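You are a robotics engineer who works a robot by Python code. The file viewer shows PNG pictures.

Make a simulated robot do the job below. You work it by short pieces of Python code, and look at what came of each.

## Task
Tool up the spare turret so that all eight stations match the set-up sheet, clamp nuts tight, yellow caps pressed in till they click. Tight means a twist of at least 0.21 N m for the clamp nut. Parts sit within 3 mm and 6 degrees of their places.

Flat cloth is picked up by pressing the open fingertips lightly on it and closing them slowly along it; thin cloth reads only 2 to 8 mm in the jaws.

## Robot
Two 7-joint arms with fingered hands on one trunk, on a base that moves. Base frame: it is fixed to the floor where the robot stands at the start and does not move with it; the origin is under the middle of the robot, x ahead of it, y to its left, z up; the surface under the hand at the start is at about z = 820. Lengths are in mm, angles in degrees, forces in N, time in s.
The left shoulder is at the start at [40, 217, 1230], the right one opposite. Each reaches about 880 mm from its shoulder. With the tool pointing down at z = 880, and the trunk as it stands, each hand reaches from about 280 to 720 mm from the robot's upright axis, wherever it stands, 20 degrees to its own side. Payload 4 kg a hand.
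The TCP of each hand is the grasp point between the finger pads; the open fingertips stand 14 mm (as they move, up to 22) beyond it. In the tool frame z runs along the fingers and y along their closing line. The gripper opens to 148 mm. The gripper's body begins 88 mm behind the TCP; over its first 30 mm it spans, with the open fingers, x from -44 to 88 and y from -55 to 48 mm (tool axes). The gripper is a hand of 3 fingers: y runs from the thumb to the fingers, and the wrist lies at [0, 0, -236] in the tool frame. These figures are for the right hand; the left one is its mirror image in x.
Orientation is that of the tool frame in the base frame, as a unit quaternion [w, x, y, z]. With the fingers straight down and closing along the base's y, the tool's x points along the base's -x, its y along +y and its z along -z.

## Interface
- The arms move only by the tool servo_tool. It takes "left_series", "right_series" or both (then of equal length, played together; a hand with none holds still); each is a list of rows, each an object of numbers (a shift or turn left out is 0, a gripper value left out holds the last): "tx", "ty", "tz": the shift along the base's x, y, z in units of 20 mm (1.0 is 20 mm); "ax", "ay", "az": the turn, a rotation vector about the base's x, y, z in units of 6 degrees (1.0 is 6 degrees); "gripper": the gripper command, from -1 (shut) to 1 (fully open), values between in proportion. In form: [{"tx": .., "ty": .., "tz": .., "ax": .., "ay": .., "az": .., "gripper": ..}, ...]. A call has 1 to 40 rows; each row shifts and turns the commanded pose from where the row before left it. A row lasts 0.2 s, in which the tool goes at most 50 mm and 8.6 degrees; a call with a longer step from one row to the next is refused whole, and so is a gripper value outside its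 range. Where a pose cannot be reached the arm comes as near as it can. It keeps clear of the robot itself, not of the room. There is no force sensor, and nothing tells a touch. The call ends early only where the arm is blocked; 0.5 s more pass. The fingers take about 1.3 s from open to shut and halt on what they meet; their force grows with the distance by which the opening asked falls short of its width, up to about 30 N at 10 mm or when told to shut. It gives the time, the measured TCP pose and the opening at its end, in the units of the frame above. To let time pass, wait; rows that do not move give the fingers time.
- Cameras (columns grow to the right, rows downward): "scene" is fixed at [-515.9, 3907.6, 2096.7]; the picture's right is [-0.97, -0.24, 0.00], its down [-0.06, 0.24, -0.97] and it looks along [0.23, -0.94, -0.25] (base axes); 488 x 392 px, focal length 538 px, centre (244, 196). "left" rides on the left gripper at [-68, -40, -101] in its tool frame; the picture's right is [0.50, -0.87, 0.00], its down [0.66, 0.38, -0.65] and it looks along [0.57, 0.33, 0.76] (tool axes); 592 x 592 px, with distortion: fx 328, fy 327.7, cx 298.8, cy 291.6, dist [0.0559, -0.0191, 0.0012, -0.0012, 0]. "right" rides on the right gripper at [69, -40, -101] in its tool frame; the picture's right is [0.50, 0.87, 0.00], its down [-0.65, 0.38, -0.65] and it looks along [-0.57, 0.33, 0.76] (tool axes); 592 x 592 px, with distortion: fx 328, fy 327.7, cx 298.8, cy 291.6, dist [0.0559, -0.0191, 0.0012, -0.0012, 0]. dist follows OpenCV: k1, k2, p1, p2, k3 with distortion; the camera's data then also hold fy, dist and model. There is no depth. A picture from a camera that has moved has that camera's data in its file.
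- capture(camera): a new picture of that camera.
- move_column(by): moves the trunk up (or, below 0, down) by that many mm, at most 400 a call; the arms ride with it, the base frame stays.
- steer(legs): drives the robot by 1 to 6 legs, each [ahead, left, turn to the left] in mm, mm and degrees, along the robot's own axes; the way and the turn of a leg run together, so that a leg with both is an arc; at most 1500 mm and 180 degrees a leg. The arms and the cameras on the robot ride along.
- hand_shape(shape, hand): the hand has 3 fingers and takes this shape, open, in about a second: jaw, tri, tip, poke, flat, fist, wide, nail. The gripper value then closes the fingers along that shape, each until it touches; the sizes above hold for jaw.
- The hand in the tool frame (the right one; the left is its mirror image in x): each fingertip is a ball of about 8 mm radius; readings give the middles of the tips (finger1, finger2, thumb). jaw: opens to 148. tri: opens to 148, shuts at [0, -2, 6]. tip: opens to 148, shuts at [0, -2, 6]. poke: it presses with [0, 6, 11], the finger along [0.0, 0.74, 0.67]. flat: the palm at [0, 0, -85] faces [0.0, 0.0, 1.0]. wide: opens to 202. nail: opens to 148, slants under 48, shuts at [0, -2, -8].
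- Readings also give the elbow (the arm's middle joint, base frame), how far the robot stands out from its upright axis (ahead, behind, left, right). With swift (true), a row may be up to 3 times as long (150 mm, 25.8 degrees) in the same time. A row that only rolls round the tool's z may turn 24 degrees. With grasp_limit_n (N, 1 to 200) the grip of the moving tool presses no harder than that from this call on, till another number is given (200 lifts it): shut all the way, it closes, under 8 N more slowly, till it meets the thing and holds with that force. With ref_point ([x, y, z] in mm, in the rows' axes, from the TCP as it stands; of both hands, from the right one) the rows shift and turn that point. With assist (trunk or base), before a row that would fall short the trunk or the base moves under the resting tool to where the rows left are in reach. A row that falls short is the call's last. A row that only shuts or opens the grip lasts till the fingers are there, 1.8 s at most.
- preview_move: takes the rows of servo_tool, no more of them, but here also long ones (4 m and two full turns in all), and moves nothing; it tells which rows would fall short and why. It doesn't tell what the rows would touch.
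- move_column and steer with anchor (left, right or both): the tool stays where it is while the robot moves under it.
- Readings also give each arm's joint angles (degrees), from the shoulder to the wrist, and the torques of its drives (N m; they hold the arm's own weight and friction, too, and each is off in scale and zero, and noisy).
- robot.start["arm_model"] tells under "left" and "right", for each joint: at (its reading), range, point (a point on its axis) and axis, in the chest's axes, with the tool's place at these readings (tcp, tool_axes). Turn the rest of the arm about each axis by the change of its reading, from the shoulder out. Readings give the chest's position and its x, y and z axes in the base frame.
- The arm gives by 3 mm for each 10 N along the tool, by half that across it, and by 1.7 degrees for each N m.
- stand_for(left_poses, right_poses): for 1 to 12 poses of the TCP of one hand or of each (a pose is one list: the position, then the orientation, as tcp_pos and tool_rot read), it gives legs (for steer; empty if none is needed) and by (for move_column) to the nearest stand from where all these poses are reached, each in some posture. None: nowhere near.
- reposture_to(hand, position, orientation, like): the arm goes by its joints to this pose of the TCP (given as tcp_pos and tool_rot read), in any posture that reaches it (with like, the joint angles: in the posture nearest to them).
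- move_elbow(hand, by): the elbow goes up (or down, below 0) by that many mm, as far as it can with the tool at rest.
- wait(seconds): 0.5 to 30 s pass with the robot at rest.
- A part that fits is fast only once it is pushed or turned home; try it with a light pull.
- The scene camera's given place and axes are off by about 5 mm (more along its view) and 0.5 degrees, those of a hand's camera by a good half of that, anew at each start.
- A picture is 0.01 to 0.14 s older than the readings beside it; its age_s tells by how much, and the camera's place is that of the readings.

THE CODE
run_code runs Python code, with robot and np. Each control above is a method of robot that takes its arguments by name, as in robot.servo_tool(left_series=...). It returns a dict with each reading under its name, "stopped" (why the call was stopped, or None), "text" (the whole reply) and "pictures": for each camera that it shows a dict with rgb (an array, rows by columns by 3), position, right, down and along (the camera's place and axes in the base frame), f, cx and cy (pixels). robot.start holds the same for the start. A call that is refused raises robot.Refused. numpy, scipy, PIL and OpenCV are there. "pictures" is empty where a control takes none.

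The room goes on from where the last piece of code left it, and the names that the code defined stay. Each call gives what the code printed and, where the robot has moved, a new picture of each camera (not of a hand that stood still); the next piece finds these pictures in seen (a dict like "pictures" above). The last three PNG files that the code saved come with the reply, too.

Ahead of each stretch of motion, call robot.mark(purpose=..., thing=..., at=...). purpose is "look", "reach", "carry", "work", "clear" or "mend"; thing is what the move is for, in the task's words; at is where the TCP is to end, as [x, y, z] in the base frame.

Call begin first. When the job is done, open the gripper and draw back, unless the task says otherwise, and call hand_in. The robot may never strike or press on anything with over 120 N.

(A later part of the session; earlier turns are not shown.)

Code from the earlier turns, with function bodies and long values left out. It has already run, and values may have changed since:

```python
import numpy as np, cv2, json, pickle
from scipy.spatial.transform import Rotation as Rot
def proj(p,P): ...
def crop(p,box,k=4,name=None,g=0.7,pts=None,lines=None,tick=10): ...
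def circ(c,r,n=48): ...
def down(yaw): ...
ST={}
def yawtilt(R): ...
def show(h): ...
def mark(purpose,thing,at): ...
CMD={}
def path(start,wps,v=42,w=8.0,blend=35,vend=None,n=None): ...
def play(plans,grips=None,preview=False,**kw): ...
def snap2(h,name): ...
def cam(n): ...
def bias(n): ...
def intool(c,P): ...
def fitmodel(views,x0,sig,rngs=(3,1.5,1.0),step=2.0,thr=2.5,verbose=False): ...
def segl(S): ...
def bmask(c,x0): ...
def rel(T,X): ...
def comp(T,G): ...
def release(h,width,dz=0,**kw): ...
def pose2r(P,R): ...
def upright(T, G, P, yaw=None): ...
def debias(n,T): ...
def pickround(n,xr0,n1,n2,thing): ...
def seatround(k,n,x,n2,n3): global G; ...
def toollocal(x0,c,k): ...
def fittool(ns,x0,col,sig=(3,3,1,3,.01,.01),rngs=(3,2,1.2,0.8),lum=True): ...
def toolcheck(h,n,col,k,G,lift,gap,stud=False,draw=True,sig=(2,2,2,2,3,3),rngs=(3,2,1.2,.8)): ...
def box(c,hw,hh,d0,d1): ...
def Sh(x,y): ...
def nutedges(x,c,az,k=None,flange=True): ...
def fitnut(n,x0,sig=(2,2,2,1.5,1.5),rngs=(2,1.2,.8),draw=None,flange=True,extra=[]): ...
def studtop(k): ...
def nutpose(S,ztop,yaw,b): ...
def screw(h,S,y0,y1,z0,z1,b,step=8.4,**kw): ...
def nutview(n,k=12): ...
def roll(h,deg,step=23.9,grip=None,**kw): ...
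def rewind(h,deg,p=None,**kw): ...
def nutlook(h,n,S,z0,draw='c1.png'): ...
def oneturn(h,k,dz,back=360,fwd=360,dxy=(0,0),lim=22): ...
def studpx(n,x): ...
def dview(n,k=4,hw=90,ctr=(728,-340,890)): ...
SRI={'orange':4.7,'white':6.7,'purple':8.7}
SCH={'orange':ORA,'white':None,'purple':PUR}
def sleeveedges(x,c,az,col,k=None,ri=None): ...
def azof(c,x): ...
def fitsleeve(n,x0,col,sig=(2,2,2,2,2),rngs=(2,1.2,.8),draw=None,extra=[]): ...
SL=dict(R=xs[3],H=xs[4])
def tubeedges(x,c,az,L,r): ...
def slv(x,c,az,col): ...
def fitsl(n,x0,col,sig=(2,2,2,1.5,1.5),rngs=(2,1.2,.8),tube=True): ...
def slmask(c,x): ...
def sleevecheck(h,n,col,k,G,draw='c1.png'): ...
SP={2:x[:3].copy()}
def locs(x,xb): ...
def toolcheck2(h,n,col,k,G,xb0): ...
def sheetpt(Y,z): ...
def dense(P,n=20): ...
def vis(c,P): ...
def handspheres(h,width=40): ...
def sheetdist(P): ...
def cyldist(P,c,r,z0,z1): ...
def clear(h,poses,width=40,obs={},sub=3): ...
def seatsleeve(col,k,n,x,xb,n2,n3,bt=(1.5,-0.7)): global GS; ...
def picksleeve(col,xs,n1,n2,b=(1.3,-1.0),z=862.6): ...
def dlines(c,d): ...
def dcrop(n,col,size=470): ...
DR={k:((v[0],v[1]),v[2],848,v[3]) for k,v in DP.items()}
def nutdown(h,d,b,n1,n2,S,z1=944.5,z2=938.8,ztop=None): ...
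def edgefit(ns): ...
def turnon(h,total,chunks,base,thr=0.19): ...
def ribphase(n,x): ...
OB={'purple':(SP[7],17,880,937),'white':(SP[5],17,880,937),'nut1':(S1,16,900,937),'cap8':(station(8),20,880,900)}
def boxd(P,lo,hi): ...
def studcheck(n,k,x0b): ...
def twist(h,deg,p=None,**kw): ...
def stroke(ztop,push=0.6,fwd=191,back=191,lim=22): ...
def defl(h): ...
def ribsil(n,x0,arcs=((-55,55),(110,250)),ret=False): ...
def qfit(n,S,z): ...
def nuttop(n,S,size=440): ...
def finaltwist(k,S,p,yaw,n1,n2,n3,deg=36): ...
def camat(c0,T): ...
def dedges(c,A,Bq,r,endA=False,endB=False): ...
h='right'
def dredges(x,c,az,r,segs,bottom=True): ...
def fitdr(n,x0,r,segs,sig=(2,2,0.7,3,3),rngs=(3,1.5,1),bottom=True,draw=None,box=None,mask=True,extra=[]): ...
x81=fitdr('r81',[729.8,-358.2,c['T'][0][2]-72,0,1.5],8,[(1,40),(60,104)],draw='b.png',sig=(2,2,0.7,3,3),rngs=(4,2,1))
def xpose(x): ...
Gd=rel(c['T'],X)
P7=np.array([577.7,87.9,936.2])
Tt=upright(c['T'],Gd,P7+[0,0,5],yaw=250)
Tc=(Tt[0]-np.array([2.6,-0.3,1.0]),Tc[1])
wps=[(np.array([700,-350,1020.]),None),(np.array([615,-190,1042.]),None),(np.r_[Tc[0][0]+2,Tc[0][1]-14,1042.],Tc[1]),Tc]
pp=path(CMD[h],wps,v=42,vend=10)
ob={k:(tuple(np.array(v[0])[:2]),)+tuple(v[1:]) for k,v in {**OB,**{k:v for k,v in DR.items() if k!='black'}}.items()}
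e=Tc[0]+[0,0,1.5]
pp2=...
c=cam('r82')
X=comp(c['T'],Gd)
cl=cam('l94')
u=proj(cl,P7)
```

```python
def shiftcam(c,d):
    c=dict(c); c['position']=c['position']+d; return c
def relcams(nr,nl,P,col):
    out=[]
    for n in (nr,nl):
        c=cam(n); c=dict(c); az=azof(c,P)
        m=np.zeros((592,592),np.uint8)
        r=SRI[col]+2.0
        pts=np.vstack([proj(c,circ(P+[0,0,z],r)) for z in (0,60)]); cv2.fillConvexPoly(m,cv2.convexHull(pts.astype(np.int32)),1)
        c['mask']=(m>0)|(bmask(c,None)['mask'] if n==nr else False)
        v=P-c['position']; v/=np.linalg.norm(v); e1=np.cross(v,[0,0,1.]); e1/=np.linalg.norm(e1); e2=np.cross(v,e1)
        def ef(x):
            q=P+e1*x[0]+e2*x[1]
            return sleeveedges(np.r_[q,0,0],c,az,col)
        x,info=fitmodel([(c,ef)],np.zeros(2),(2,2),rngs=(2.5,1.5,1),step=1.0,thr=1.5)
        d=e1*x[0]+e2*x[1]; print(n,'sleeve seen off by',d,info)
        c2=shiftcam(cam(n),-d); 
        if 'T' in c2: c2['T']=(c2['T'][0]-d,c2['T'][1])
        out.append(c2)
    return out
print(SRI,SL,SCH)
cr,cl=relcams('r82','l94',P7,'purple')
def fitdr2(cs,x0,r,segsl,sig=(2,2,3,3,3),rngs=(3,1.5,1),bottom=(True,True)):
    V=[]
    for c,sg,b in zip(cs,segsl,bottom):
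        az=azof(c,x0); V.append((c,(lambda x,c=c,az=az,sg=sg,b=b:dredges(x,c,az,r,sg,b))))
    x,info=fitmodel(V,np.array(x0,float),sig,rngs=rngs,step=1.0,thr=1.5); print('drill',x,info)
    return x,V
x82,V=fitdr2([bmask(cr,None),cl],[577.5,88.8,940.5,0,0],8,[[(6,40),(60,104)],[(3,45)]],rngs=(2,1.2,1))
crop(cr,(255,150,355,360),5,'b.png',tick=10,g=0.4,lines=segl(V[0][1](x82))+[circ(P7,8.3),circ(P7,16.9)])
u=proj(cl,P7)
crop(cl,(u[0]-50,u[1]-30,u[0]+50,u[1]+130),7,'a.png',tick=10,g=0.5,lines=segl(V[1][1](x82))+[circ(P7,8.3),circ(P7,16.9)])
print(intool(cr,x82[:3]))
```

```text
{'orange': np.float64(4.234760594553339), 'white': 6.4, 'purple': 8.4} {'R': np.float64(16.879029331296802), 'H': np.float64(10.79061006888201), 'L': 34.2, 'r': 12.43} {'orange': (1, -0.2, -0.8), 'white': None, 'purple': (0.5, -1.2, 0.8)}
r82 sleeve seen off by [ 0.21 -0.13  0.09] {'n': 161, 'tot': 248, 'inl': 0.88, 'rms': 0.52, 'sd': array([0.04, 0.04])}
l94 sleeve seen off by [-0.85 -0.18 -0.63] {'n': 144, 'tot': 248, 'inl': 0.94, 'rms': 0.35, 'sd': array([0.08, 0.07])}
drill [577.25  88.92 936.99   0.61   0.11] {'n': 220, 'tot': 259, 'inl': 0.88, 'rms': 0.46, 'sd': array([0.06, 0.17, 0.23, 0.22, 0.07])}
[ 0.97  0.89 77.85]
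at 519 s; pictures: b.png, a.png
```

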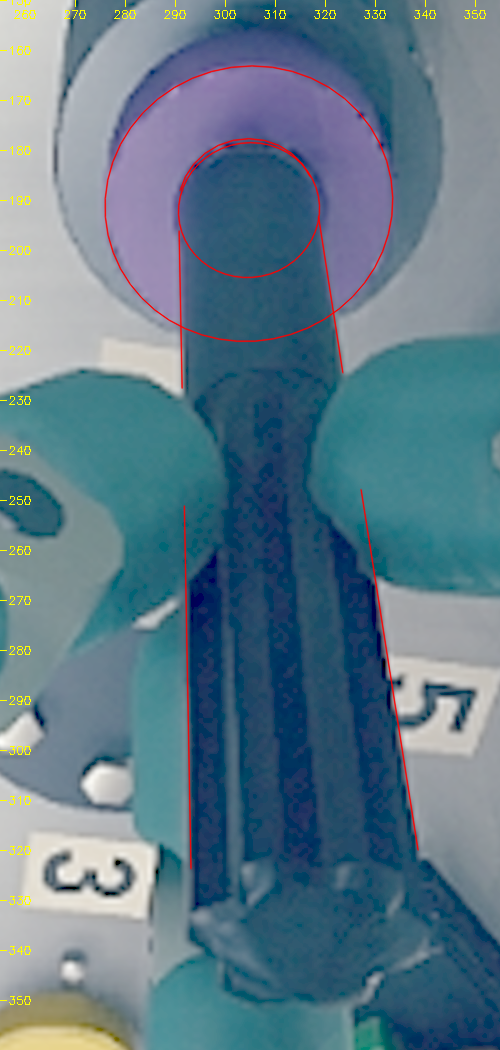

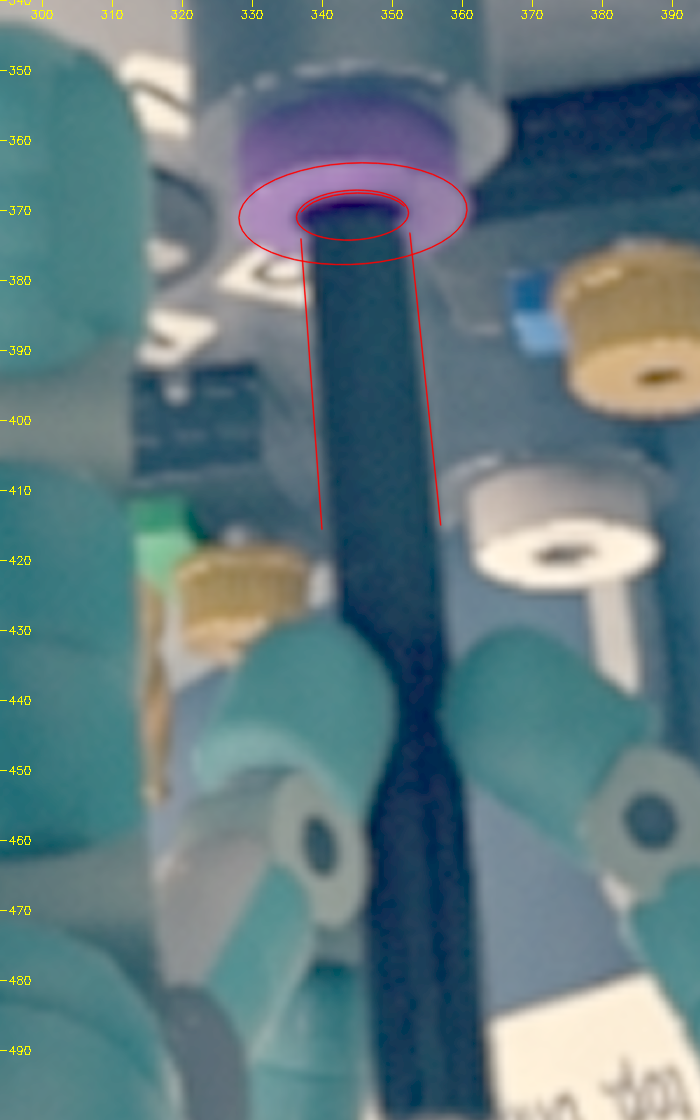

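```python
def zoomg(c,box,k,name,lo=None,hi=None,lines=None):
    from PIL import Image,ImageDraw
    a=c['rgb'].astype(float); x0,y0,x1,y1=[int(round(v)) for v in box]
    b=a[y0:y1,x0:x1]; lo=np.percentile(b,0.5,axis=(0,1)) if lo is None else lo; hi=np.percentile(b,97,axis=(0,1)) if hi is None else hi
    b=np.clip((b-lo)/(hi-lo),0,1)**0.6*255
    im=Image.fromarray(b.astype(np.uint8)).resize(((x1-x0)*k,(y1-y0)*k),Image.BICUBIC); d=ImageDraw.Draw(im)
    for x in range((x0+4)//5*5,x1,5): d.text(((x-x0+.5)*k-8,0),str(x),fill='yellow')
    for y in range((y0+4)//5*5,y1,5): d.text((0,(y-y0+.5)*k-5),str(y),fill='yellow')
    for L in lines or []:
        u=proj(c,np.array(L)); d.line([((p[0]-x0+.5)*k,(p[1]-y0+.5)*k) for p in u],fill='red')
    im.save(name)
zoomg(cr,(280,168,332,232),16,'b.png')
zoomg(cl,(322,355,368,400),20,'a.png')
print(azof(cr,P7),azof(cl,P7),cl['position'],cr['position'])
```

```text
105.64341323761192 121.96111743615894 [ 406.96  361.56 1090.33] [ 554.69  170.06 1119.7 ]
at 519 s; pictures: b.png, a.png
```

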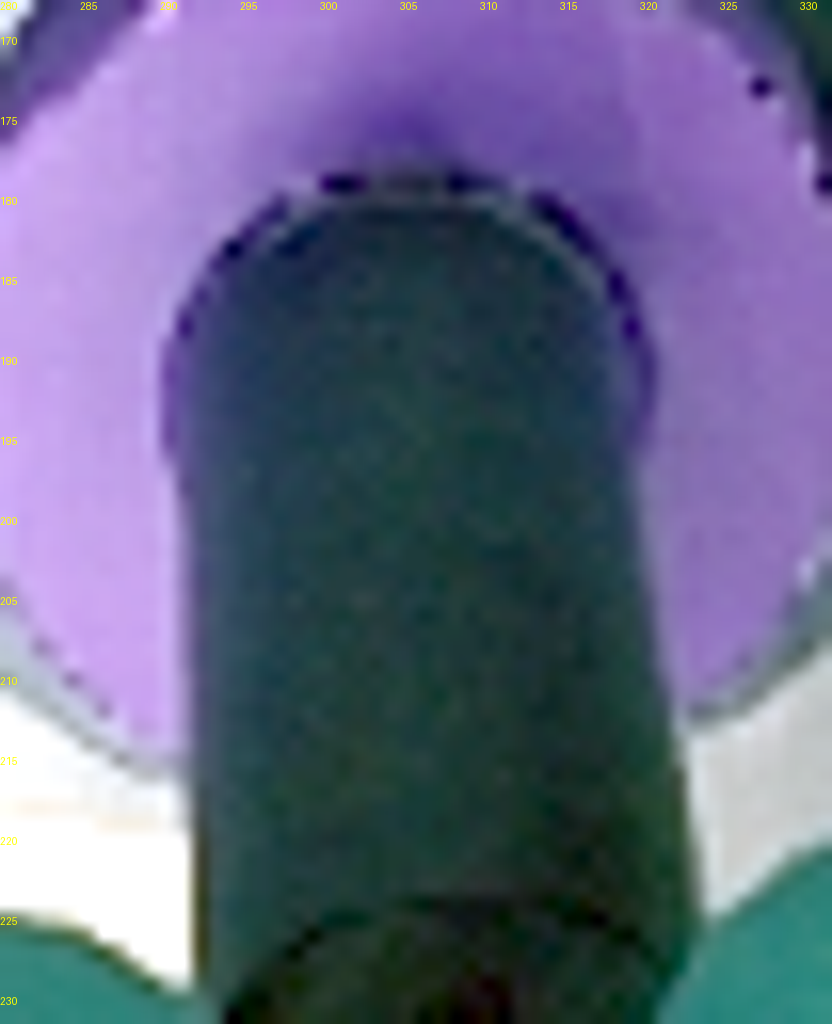

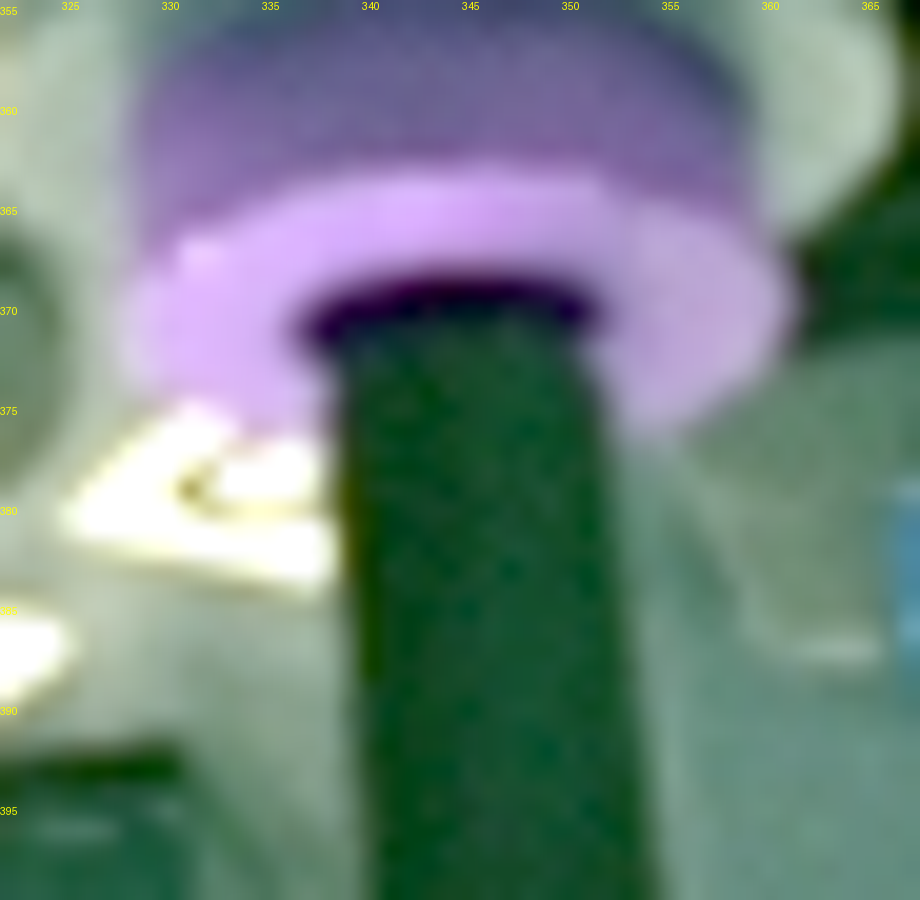

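```python
from scipy.optimize import least_squares
def endfit(obs,r,x0):
    # obs: (cam, mid column of the end circle, top row of its near edge)
    def res(x):
        o=[]
        for c,uc,vt in obs:
            u=proj(c,circ(x,r,200)); o+=[(u[:,0].min()+u[:,0].max())/2-uc,u[:,1].min()-vt]
        return o
    s=least_squares(res,x0,diff_step=1e-4); print(np.round(s.x,2),np.round(s.fun,2)); return s.x
q=endfit([(cr,304.9,180.2),(cl,344.8,370.4)],7.8,np.array([577.5,88.8,940.5]))
print(intool(cr,q))
b=endfit([(cr,305,177.6),(cl,344.3,367.6)],9.0,P7.copy())
x82b,V=fitdr2([bmask(cr,None),cl],[*q,0,0],7.8,[[(10,40),(60,104)],[(5,45)]],rngs=(2,1.2,1),bottom=(False,False),sig=(1,0.5,0.1,2,2))
```

```text
[577.42  88.97 940.1 ] [-0.05  0.02  0.1  -0.02]
[ 1.07  1.12 74.74]
[577.76  88.04 937.11] [-0.1   0.04  0.19 -0.05]
drill [577.12  89.35 940.1   -0.52  -0.2 ] {'n': 187, 'tot': 222, 'inl': 0.97, 'rms': 0.37, 'sd': array([0.1 , 0.28, 0.1 , 0.27, 0.09])}
at 519 s; pictures: none, as the robot has not moved
```

```python
p0,R0=CMD[h]
wp=[p0+[0.1,-0.7,-1.5],p0+[0.1,-0.8,-5],p0+[0.1,-0.8,-10],p0+[0.1,-0.8,-15]]
mark('carry','black reamer',wp[-1])
play({h:[CMD[h]]+[(p,R0) for p in wp]}); show(h)
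snap2(h,'r83'); snap2('left','l95'); c=cam('r83'); print(c['T'][0],yawtilt(c['T'][1]),bias('r83'),c['tips'].tolist())
crop(c,(240,140,380,370),4,'b.png',tick=10,g=0.5)
cl=cam('l95'); u=proj(cl,P7)
crop(cl,(u[0]-50,u[1]-30,u[0]+50,u[1]+130),6,'a.png',tick=10,g=0.6)
```

```text
right 4 rows -> [ 576.45   88.92 1000.  ] err [3.18 1.27 0.9 ] [-0.03  0.02  0.35] w 11.0 t 520.2
right pos [ 576.45   88.92 1000.  ] yaw,tilt (-109.9, array([ 1.5, -0.6])) w 11.0 J [104.6, -5.6, -109.4, 82.0, -98.7, 86.0, -102.1] stop None t 520.2
[575.13  87.77 999.92] (-110.0, array([ 1.4, -0.7])) [1.86 0.13 0.82] [[12.6, 8.3, 5.0], [-11.4, 5.7, 5.9], [-0.4, -11.0, 5.0]]
at 520 s; pictures: scene, right, b.png, a.png
```

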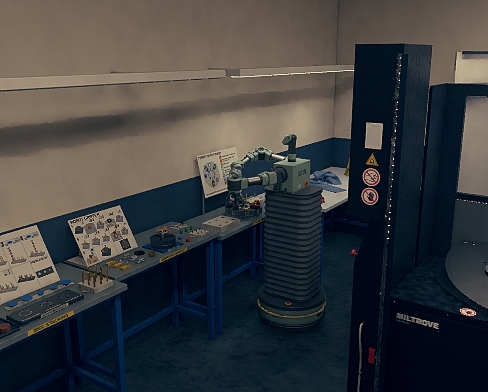

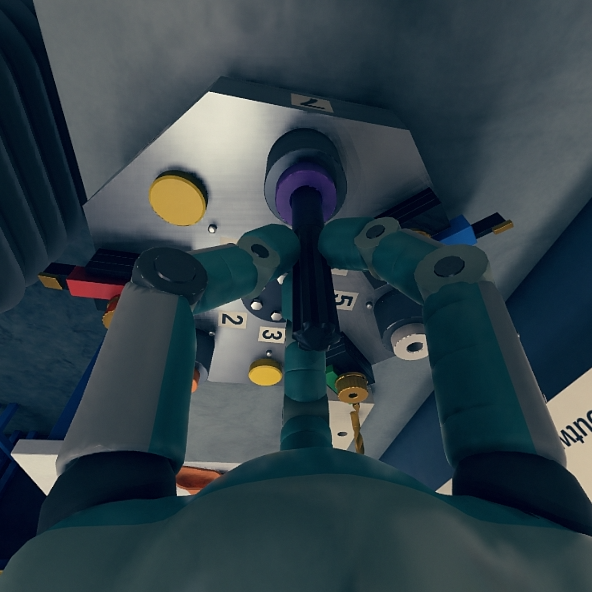

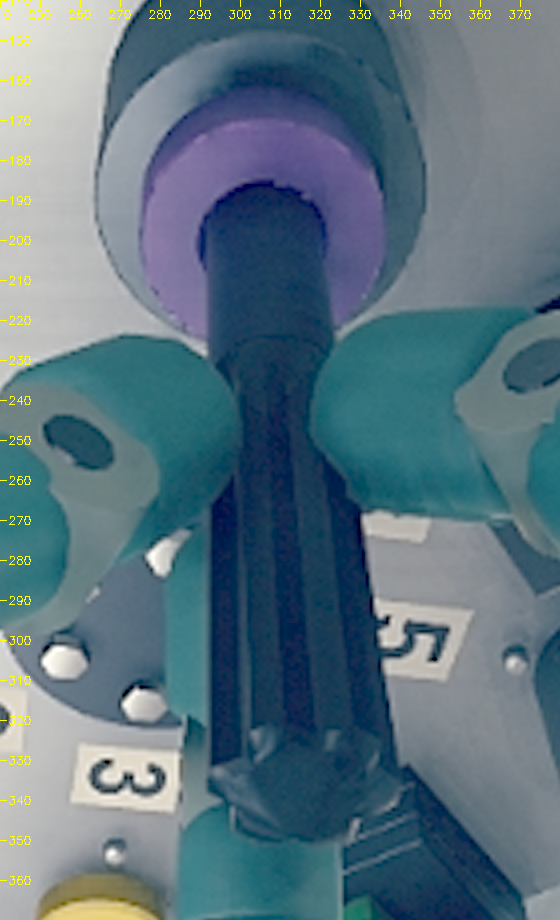

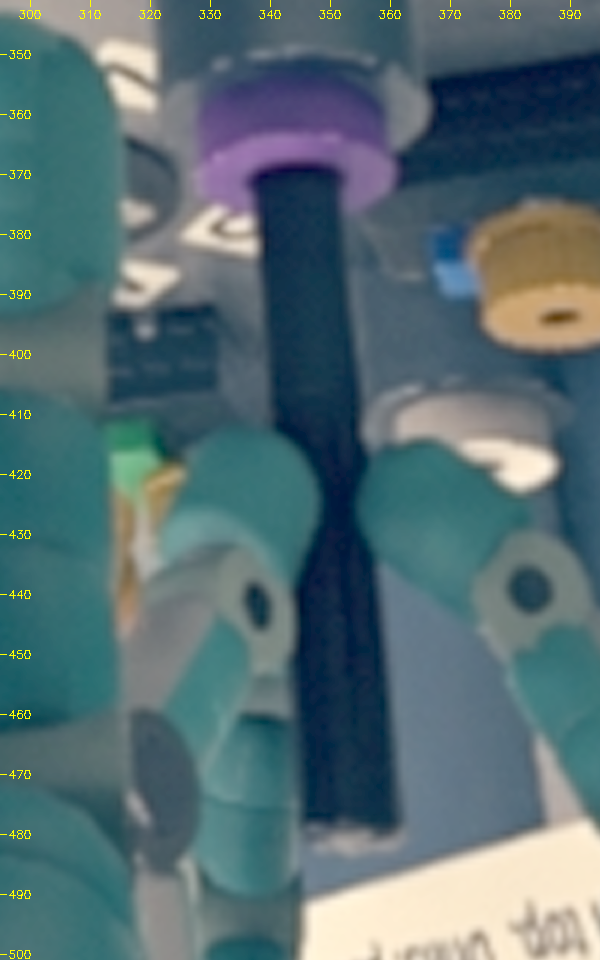

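```python
p0,R0=CMD[h]
wp=[p0+[-0.2,0.1,-8],p0+[-0.3,0.2,-16],p0+[-0.3,0.2,-22],p0+[-0.3,0.2,-26]]
mark('carry','black reamer',wp[-1])
play({h:[CMD[h]]+[(p,R0) for p in wp]}); show(h)
snap2(h,'r84'); snap2('left','l96'); c=cam('r84'); print(c['T'][0],yawtilt(c['T'][1]),bias('r84'),c['tips'].tolist())
crop(c,(240,140,380,370),4,'b.png',tick=10,g=0.5)
cl=cam('l96'); u=proj(cl,P7)
crop(cl,(u[0]-50,u[1]-30,u[0]+50,u[1]+130),6,'a.png',tick=10,g=0.6)
print(ST['right_joint torques'])
```

```text
right 4 rows -> [575.14  88.13 973.5 ] err [2.18 0.28 0.4 ] [-0.03  0.02  0.35] w 10.9 t 521.3
right pos [575.14  88.13 973.5 ] yaw,tilt (-109.9, array([ 1.5, -0.6])) w 10.9 J [102.0, -6.1, -110.8, 82.0, -100.3, 83.9, -100.3] stop None t 521.3
[574.7   87.21 973.63] (-110.0, array([ 1.5, -0.7])) [ 1.74 -0.64  0.53] [[12.6, 8.3, 5.0], [-11.4, 5.7, 5.9], [-0.4, -11.0, 5.0]]
[17.32, 0.63, 6.9, -0.61, -0.04, -0.1, 0.27]
at 521 s; pictures: scene, right, b.png, a.png
```

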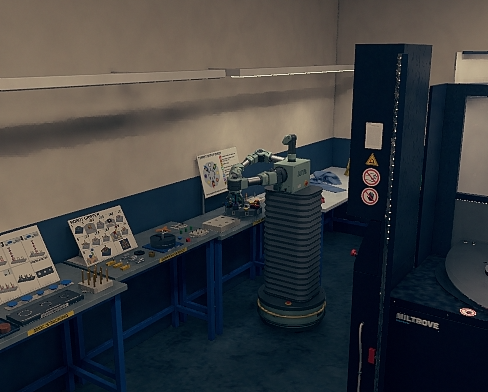

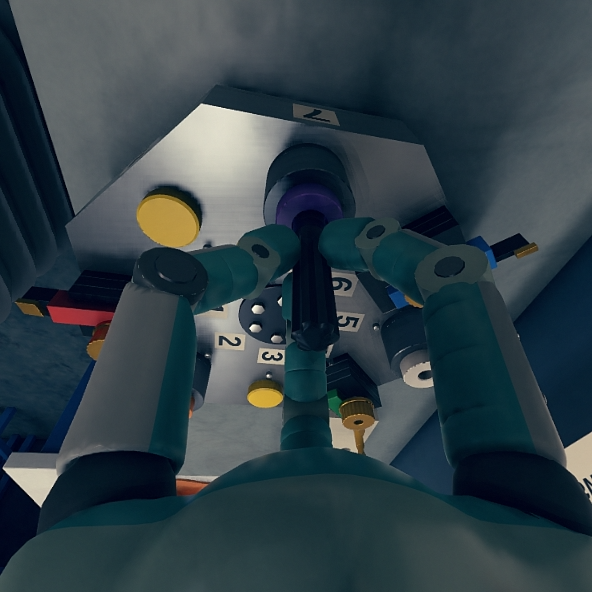

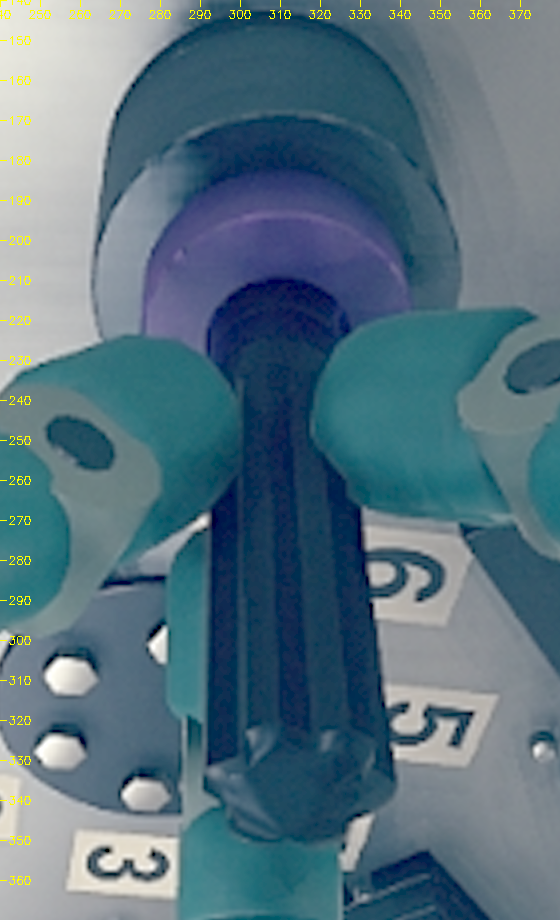

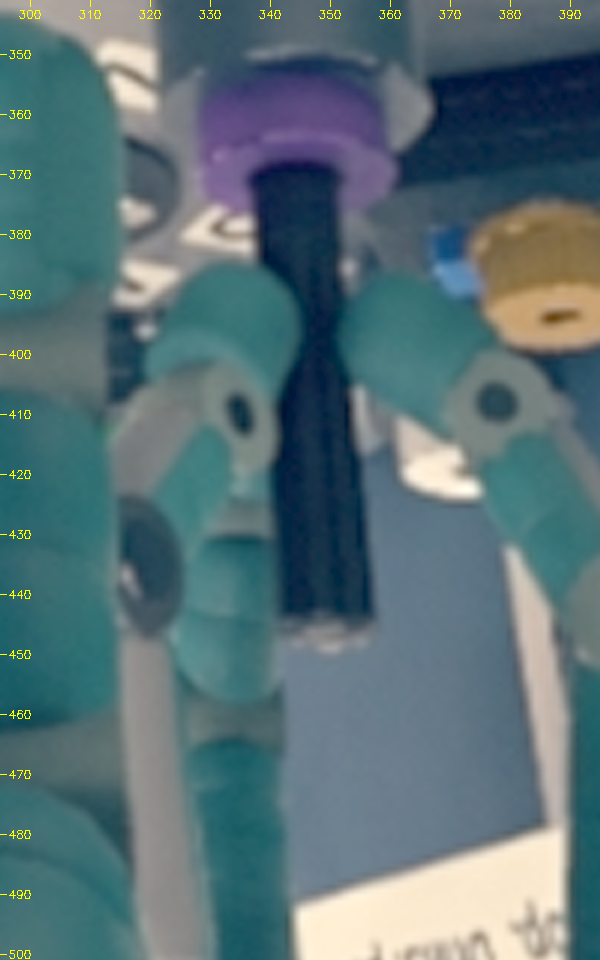

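```python
p0,R0=CMD[h]
wp=[p0+[0,0.2,-3],p0+[0,0.3,-6]]
mark('carry','black reamer',wp[-1])
play({h:[CMD[h]]+[(p,R0) for p in wp]}); show(h)
snap2(h,'r85'); snap2('left','l97'); c=cam('r85'); print(c['T'][0],yawtilt(c['T'][1]),bias('r85'),c['tips'].tolist())
crop(c,(240,140,380,370),4,'b.png',tick=10,g=0.5)
cl=cam('l97'); u=proj(cl,P7)
crop(cl,(u[0]-50,u[1]-30,u[0]+50,u[1]+130),6,'a.png',tick=10,g=0.6)
print(ST['right_joint torques'])
```

```text
right 2 rows -> [575.07  87.46 970.4 ] err [ 2.1  -0.69  3.3 ] [-0.03  0.02  0.35] w 11.0 t 522.0
right pos [575.07  87.46 970.4 ] yaw,tilt (-109.9, array([ 1.5, -0.6])) w 11.0 J [101.5, -6.2, -111.0, 81.7, -100.5, 83.5, -100.2] stop None t 522.0
[574.1   87.41 969.39] (-110.0, array([ 1.5, -0.6])) [ 1.13 -0.74  2.29] [[12.6, 8.3, 5.0], [-11.4, 5.7, 5.9], [-0.4, -11.0, 5.0]]
[16.07, 0.48, 6.1, -0.61, 0.05, -0.08, 0.17]
at 522 s; pictures: scene, right, b.png, a.png
```

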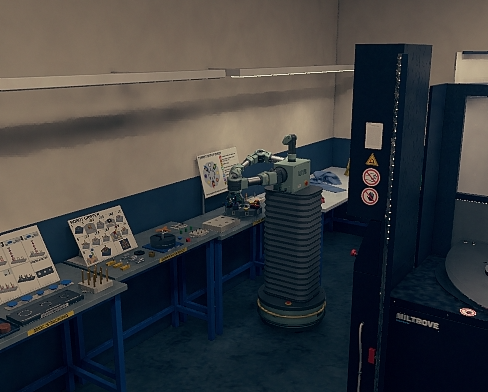

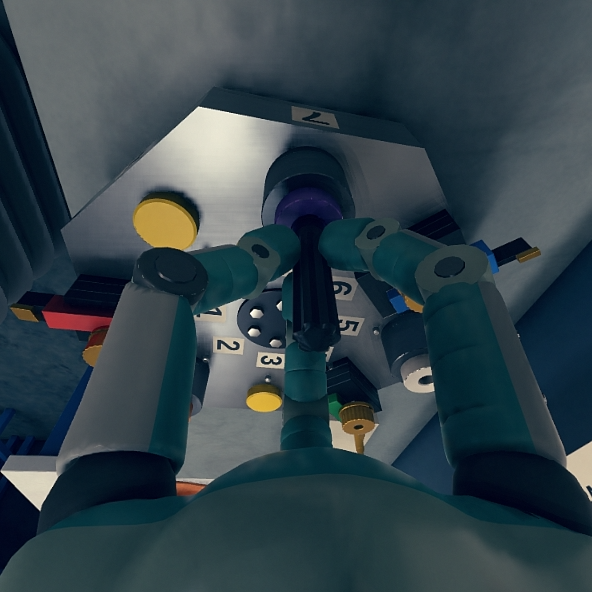

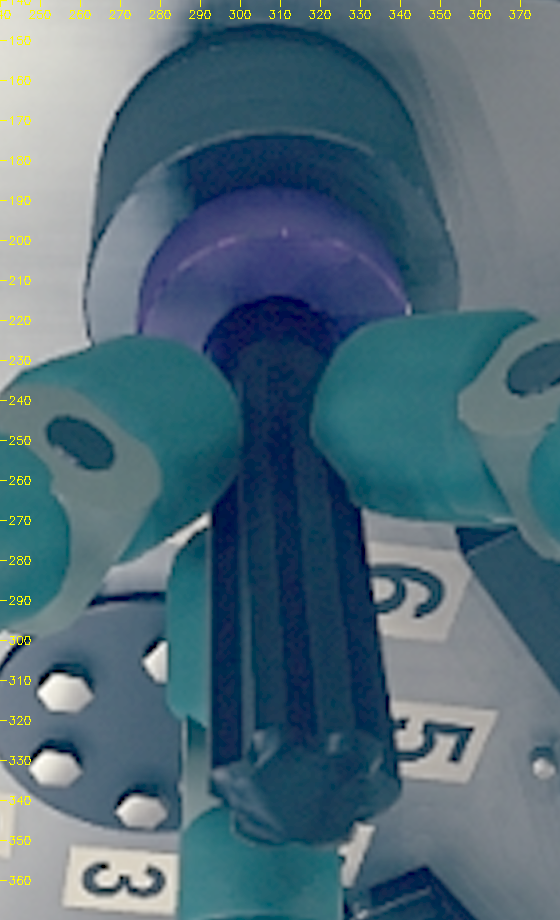

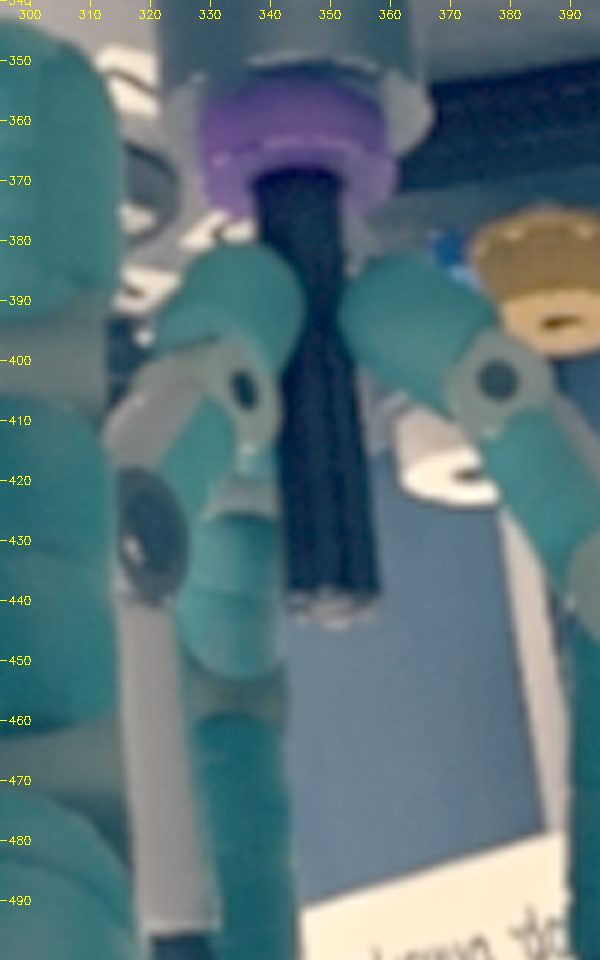

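```python
G0=np.array([729.4,-289.2])
def gpose(yaw,tilt,azt,zb,xy=G0):
    # wrist leans toward azimuth azt; ball centres' middle on the drill axis at height zb
    d=np.array([np.cos(np.radians(azt)),np.sin(np.radians(azt)),0]); ax=np.cross([0,0,1.],d)
    R=Rot.from_rotvec(ax*np.radians(tilt))*down(yaw)
    return np.r_[xy,zb]-R.apply([0,0,6.]),R
obs={'silver':DR['silver'],'rack':((700,-330),200,800,848.5)}
for zb in (880,890,900):
  for tilt in (12,15,18,21):
    row=[]
    for yaw in (240,250,258,270):
        p,R=gpose(yaw,tilt,180,zb)
        pp=[(p+[0,0,dz],R) for dz in (0,10,20,28)]
        row.append(clear(h,pp,26,obs=obs,sub=2)['sheet'][0])
    print(zb,tilt,row)
```

```text
(h, width=40)
880 12 [-8.1, -3.6, 0.6, 2.0]
880 15 [-5.4, -1.7, 2.5, 7.1]
880 18 [-4.2, 0.5, 5.2, 12.5]
880 21 [-1.5, 3.5, 8.3, 16.8]
890 12 [-13.7, -9.7, -4.8, 2.0]
890 15 [-10.4, -5.9, -1.2, 7.2]
890 18 [-6.8, -1.9, 2.4, 10.4]
890 21 [-4.8, -0.9, 3.7, 12.4]
900 12 [-13.7, -9.7, -7.3, 0.5]
900 15 [-13.0, -10.5, -6.2, 2.7]
900 18 [-13.5, -9.3, -4.0, 5.2]
900 21 [-11.2, -6.4, -1.2, 7.9]
at 522 s; pictures: none, as the robot has not moved
```

```python
for tilt in (14,17,20):
  for azt in (165,180,195):
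    row=[]
    for yaw in (262,270,278,286,294):
        p,R=gpose(yaw,tilt,azt,885)
        pp=[(p+[0,0,dz],R) for dz in (0,10,20,30)]
        row.append(clear(h,pp,14,obs=obs,sub=2)['sheet'][0])
    print(tilt,azt,row)
def pv(pp):
    import io,contextlib
    f=io.StringIO()
    with contextlib.redirect_stdout(f): play({h:pp},preview=True)
    return f.getvalue()[:420]
for yaw in (262,270,278):
    p,R=gpose(yaw,18,180,885)
    pp=path(CMD[h],[(CMD[h][0]+[0,0,65],None),(np.array([620,-200,1030.]),None),(p+[-45,0,45],R),(p,R)])
    print(yaw,pv(pp))
```

```text
14 165 [1.6, 4.5, 3.9, 4.2, 4.1]
14 180 [1.4, 5.3, 4.7, 4.9, 4.9]
14 195 [0.7, 4.5, 4.4, 4.1, 5.1]
17 165 [4.7, 9.6, 9.0, 9.2, 6.9]
17 180 [4.9, 10.6, 10.1, 10.3, 10.3]
17 195 [4.2, 9.6, 9.6, 9.2, 10.3]
20 165 [8.0, 13.7, 14.2, 14.4, 8.0]
20 180 [8.5, 14.1, 15.5, 15.7, 13.7]
20 195 [6.4, 12.0, 15.0, 14.5, 15.5]
262 15 rows; every row is in reach
right fingertips at the last pose, as now bent (base frame): [[601.0, -514.0, 889.0], [588.0, -534.0, 887.0], [579.0, -517.0, 883.0]]

270 15 rows; every row is in reach
right fingertips at the last pose, as now bent (base frame): [[599.0, -512.0, 889.0], [590.0, -535.0, 887.0], [578.0, -519.0, 883.0]]

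278 16 rows; every row is in reach
right fingertips at the last pose, as now bent (base frame): [[598.0, -511.0, 888.0], [592.0, -534.0, 888.0], [578.0, -520.0, 883.0]]
at 522 s; pictures: scene
```

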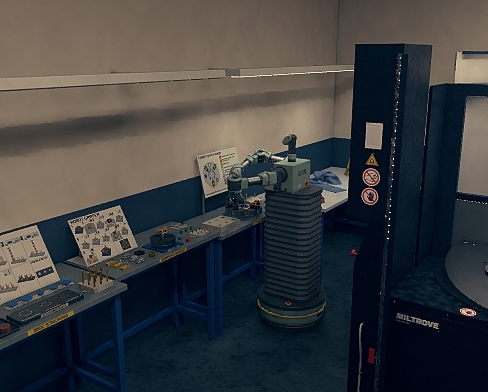

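```python
pg,Rg=gpose(272,17,180,885)
bs=np.array([2.2,-1.0,0.3])
OB['reamer']=(P7,8,880,1006)
def obsd(skip=()):
    return {k:(tuple(np.array(v[0])[:2]),)+tuple(v[1:]) for k,v in {**OB,**DR}.items() if k not in skip}
DR.pop('black',None); DR['gold']=((729.4,-289.2),6,848,922); DR['silver']=((729.4,-429.2),4,848,898)
p0,R0=CMD[h]
wps=[(p0+[0,0,75],R0),(np.array([630,-150,1025.]),None),(pg-bs+[-55,0,75],Rg),(pg-bs+[-16,0,20],Rg)]
pp=path(CMD[h],wps,v=42,blend=18,vend=8)
for p,R in pp: print(np.round(p),round(yawtilt(R)[0]%360,1),np.round(yawtilt(R)[1]))
print(clear(h,[(p+bs,R) for p,R in pp],32,obs=obsd()))
print(pv(pp))
```

```text
[573.  88. 967.] 249.7 [ 2. -1.]
[573.  88. 985.] 249.7 [ 2. -1.]
[ 573.   88. 1017.] 249.7 [ 2. -1.]
[ 578.   66. 1040.] 249.7 [ 2. -1.]
[ 588.   27. 1038.] 249.7 [ 2. -1.]
[ 597.  -12. 1035.] 249.7 [ 2. -1.]
[ 606.  -51. 1032.] 249.7 [ 2. -1.]
[ 616.  -90. 1029.] 249.7 [ 2. -1.]
[ 625. -129. 1026.] 249.7 [ 2. -1.]
[ 635. -167. 1018.] 252.4 [ 3. -1.]
[ 645. -203. 1002.] 258.1 [ 7. -1.]
[ 656. -238.  987.] 263.9 [11. -1.]
[ 666. -274.  972.] 269.7 [15. -0.]
[ 686. -288.  943.] 272.1 [17. -0.]
[ 709. -288.  910.] 272.1 [17. -0.]
{'sheet': (29.6, [712, -289, 911]), 'purple': (15.6, [575, 87, 967]), 'white': (91.4, [612, -65, 1031]), 'nut1': (119.9, [575, 87, 967]), 'cap8': (67.9, [575, 87, 967]), 'nut6': (56.9, [575, 87, 967]), 'nut4': (73.7, [631, -143, 1024]), 'orange': (109.8, [618, -91, 1030]), 'reamer': (5.1, [575, 87, 1007]), 'gold': (6.1, [712, -289, 911]), 'silver': (94.7, [712, -289, 911])}
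14 rows; every row is in reach
right fingertips at the last pose, as now bent (base frame): [[582.0, -505.0, 908.0], [574.0, -527.0, 907.0], [561.0, -512.0, 903.0]]
at 522 s; pictures: scene
```

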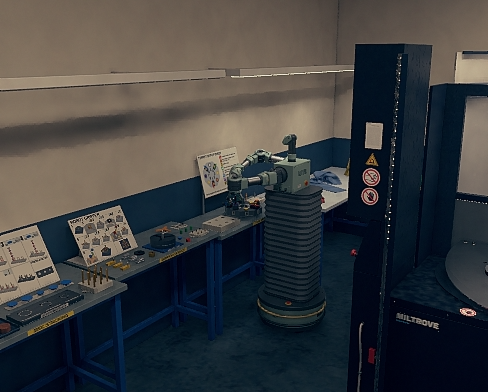

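```python
mark('clear','black reamer',p0+[0,0,65])
release(h,32,grasp_limit_n=200)
p0,R0=CMD[h]
up=[CMD[h]]+[(p0+[0.6,0,dz],R0) for dz in (14,38,60)]
e=pg-bs+[-22,0,27]
rest=path(up[-1],[(p0+[4,-25,76],R0),(np.array([630,-150,1025.]),None),(pg-bs+[-58,0,72],Rg),(e+[-6,0,7],Rg)],v=42,blend=18)
pp=up+rest[1:]+[(e+[-1.5,0,2],Rg),(e,Rg)]
print(clear(h,[(p+bs,R) for p,R in pp],32,obs=obsd()))
for p,R in pp: print(np.round(p),end=' ')
mark('reach','gold twist drill',e)
play({h:pp}); show(h)
snap2(h,'r86'); snap2('left','l98'); c=cam('r86'); print(c['T'][0],yawtilt(c['T'][1]),bias('r86'),c['tips'].tolist())
crop(c,(150,100,450,400),3,'b.png',tick=20,g=0.6,lines=dlines(c,[729.4,-289.2,6,922]))
cl=cam('l98'); u=proj(cl,P7)
crop(cl,(u[0]-50,u[1]-60,u[0]+50,u[1]+100),6,'a.png',tick=10,g=0.6)
```

```text
right grip -> 32.5 [[21.1, 12.0, 5.2], [-20.9, 11.3, 6.3], [0.2, -24.3, 5.5]] None t 523.3
{'sheet': (32.4, [706, -289, 918]), 'purple': (15.6, [575, 87, 967]), 'white': (92.7, [610, -62, 1033]), 'nut1': (119.9, [575, 87, 967]), 'cap8': (67.9, [575, 87, 967]), 'nut6': (56.9, [575, 87, 967]), 'nut4': (74.4, [630, -140, 1025]), 'orange': (110.1, [620, -101, 1030]), 'reamer': (5.1, [575, 87, 967]), 'gold': (7.9, [706, -289, 918]), 'silver': (98.0, [706, -289, 918])}
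[573.  88. 967.] [574.  88. 981.] [ 574.   88. 1005.] [ 574.   88. 1027.] [ 576.   73. 1036.] [ 582.   42. 1041.] [ 592.    3. 1038.] [ 602.  -36. 1035.] [ 611.  -74. 1031.] [ 621. -113. 1028.] [ 631. -152. 1023.] [ 640. -188. 1008.] [ 650. -223.  992.] [ 660. -259.  976.] [ 673. -287.  956.] [ 689. -288.  935.] [ 697. -288.  924.] [ 702. -288.  919.] [ 703. -288.  917.] right 18 rows -> [ 706.02 -288.1   916.7 ] err [ 2.57  0.1  -0.74] [-0.24 -0.1   0.52] w 31.7 t 527.5
right pos [ 706.02 -288.1   916.7 ] yaw,tilt (-87.3, array([17.1, -0.1])) w 31.7 J [100.1, 40.4, -123.5, 92.5, -115.5, 61.3, -142.1] stop None t 527.5
[ 704.26 -288.77  917.35] (-87.4, array([17., -0.])) [ 0.82 -0.57 -0.09] [[21.1, 12.0, 5.2], [-20.9, 11.3, 6.3], [0.2, -24.3, 5.5]]
at 527 s; pictures: scene, right, b.png, a.png
```

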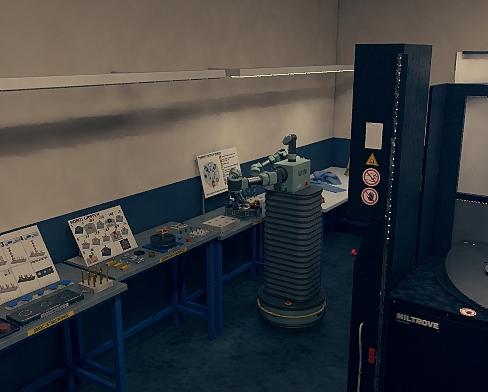

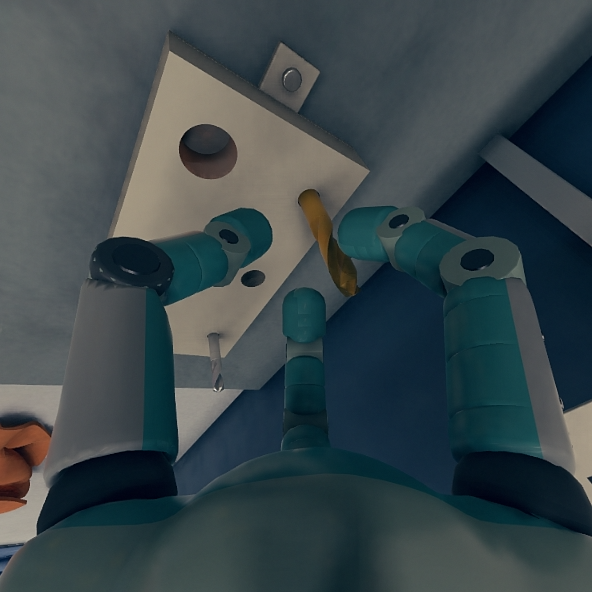

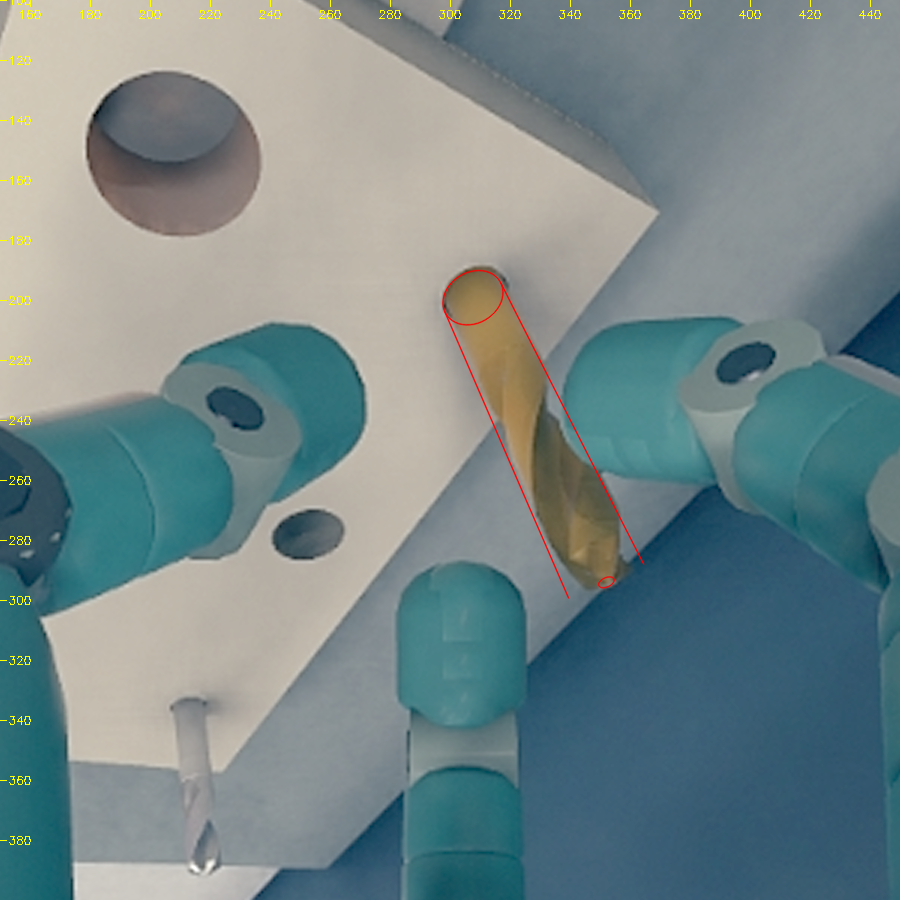

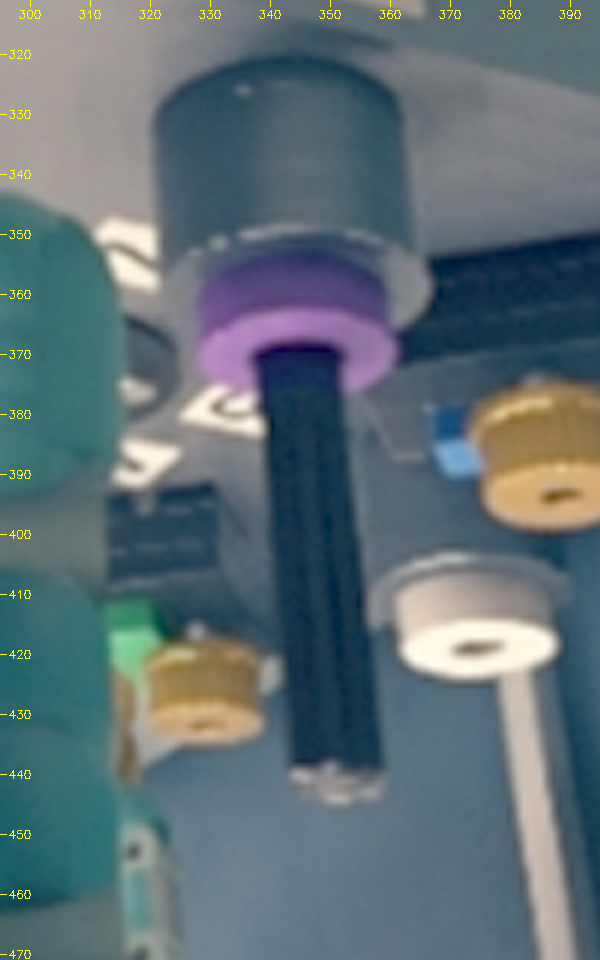

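```python
c=cam('r86')
S=[np.linspace([757.5,-293,990],[757.5,-200,990],20),np.linspace([757.5,-293,990],[757.5+0.223*60,-293,1050],20)]
crop(c,(500,350,592,500),5,'a.png',tick=10,g=0.6,lines=S)
zoomg(c,(295,180,370,305),8,'b.png',lines=[circ([729.7,-288.9,848.5],6.4)])
c=cam('r78'); crop(c,(440,80,560,180),6,'c.png',tick=10,g=0.6,lines=S)
```

```text
at 527 s; pictures: a.png, b.png, c.png
```

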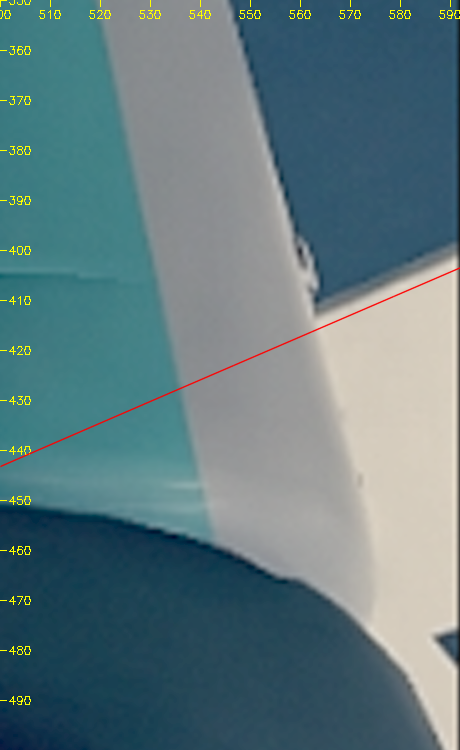

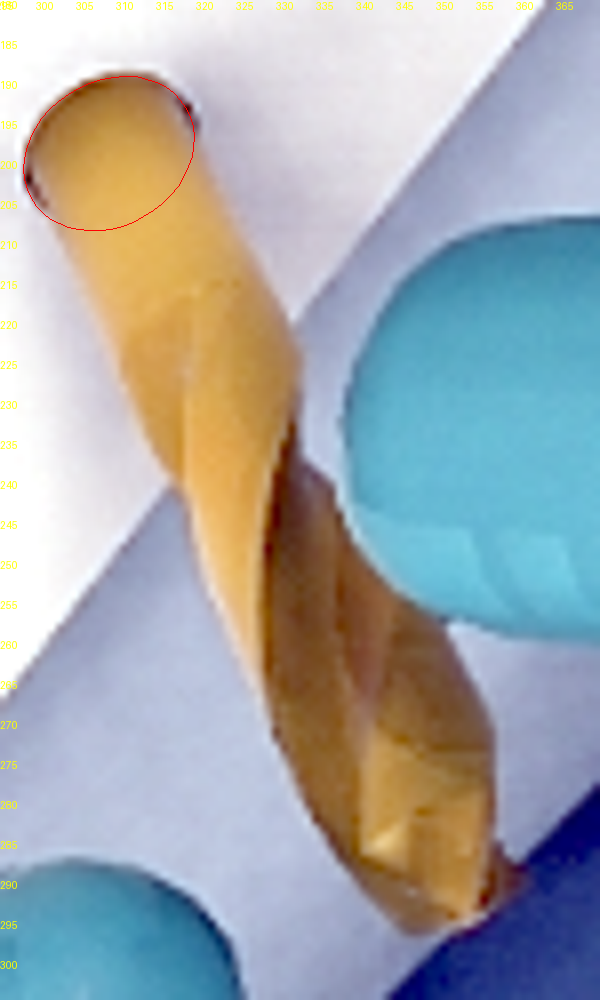

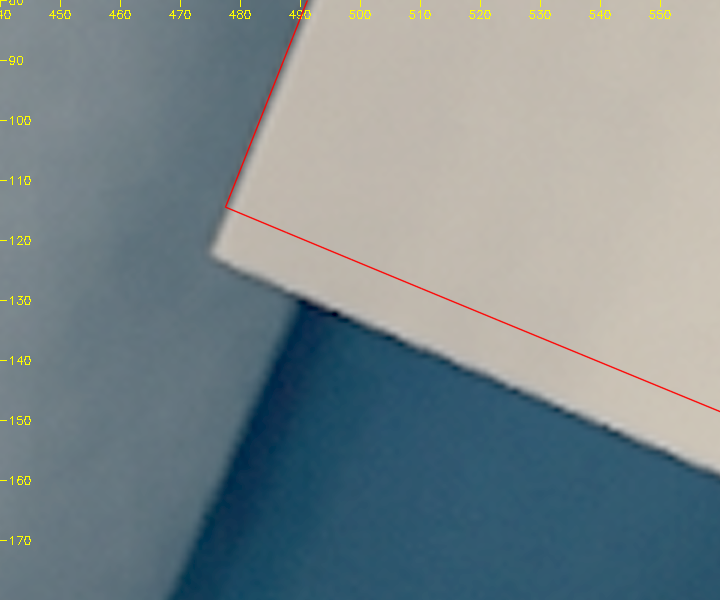

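```python
pg,Rg=gpose(272,17,180,885,np.array([729.6,-289.0]))
t=pg-np.array([0.9,-0.7,0.0]); p0=CMD[h][0]
pp=[CMD[h]]+[(p0+(t-p0)*f,Rg) for f in (0.3,0.65,0.9,1)]
print(clear(h,[(p+[0.9,-0.7,0],R) for p,R in pp],32,obs={'gold':DR['gold']}))
mark('reach','gold twist drill',t)
play({h:pp}); show(h)
snap2(h,'r87'); c=cam('r87'); print(c['T'][0],yawtilt(c['T'][1]),bias('r87'),c['tips'].tolist(),pg)
crop(c,(200,150,420,390),4,'b.png',tick=20,g=0.6,lines=dlines(c,[729.6,-289.0,6,920]))
print(intool(c,[729.6,-289,885]))
```

```text
{'sheet': (10.2, [728, -289, 891]), 'gold': (5.5, [714, -289, 906])}
right 4 rows -> [ 728.16 -289.3   891.6 ] err [ 1.21 -1.    0.86] [-0.19  0.16  0.46] w 31.7 t 528.6
right pos [ 728.16 -289.3   891.6 ] yaw,tilt (-87.4, array([16.8, -0.1])) w 31.7 J [95.6, 37.2, -122.5, 84.1, -112.7, 58.8, -145.9] stop None t 528.6
[ 727.18 -289.18  891.31] (-87.5, array([16.9, -0. ])) [ 0.23 -0.88  0.57] [[21.1, 12.0, 5.2], [-20.9, 11.3, 6.3], [0.2, -24.3, 5.5]] [ 727.85 -289.    890.74]
[0.17 0.5  6.74]
at 529 s; pictures: scene, right, b.png
```

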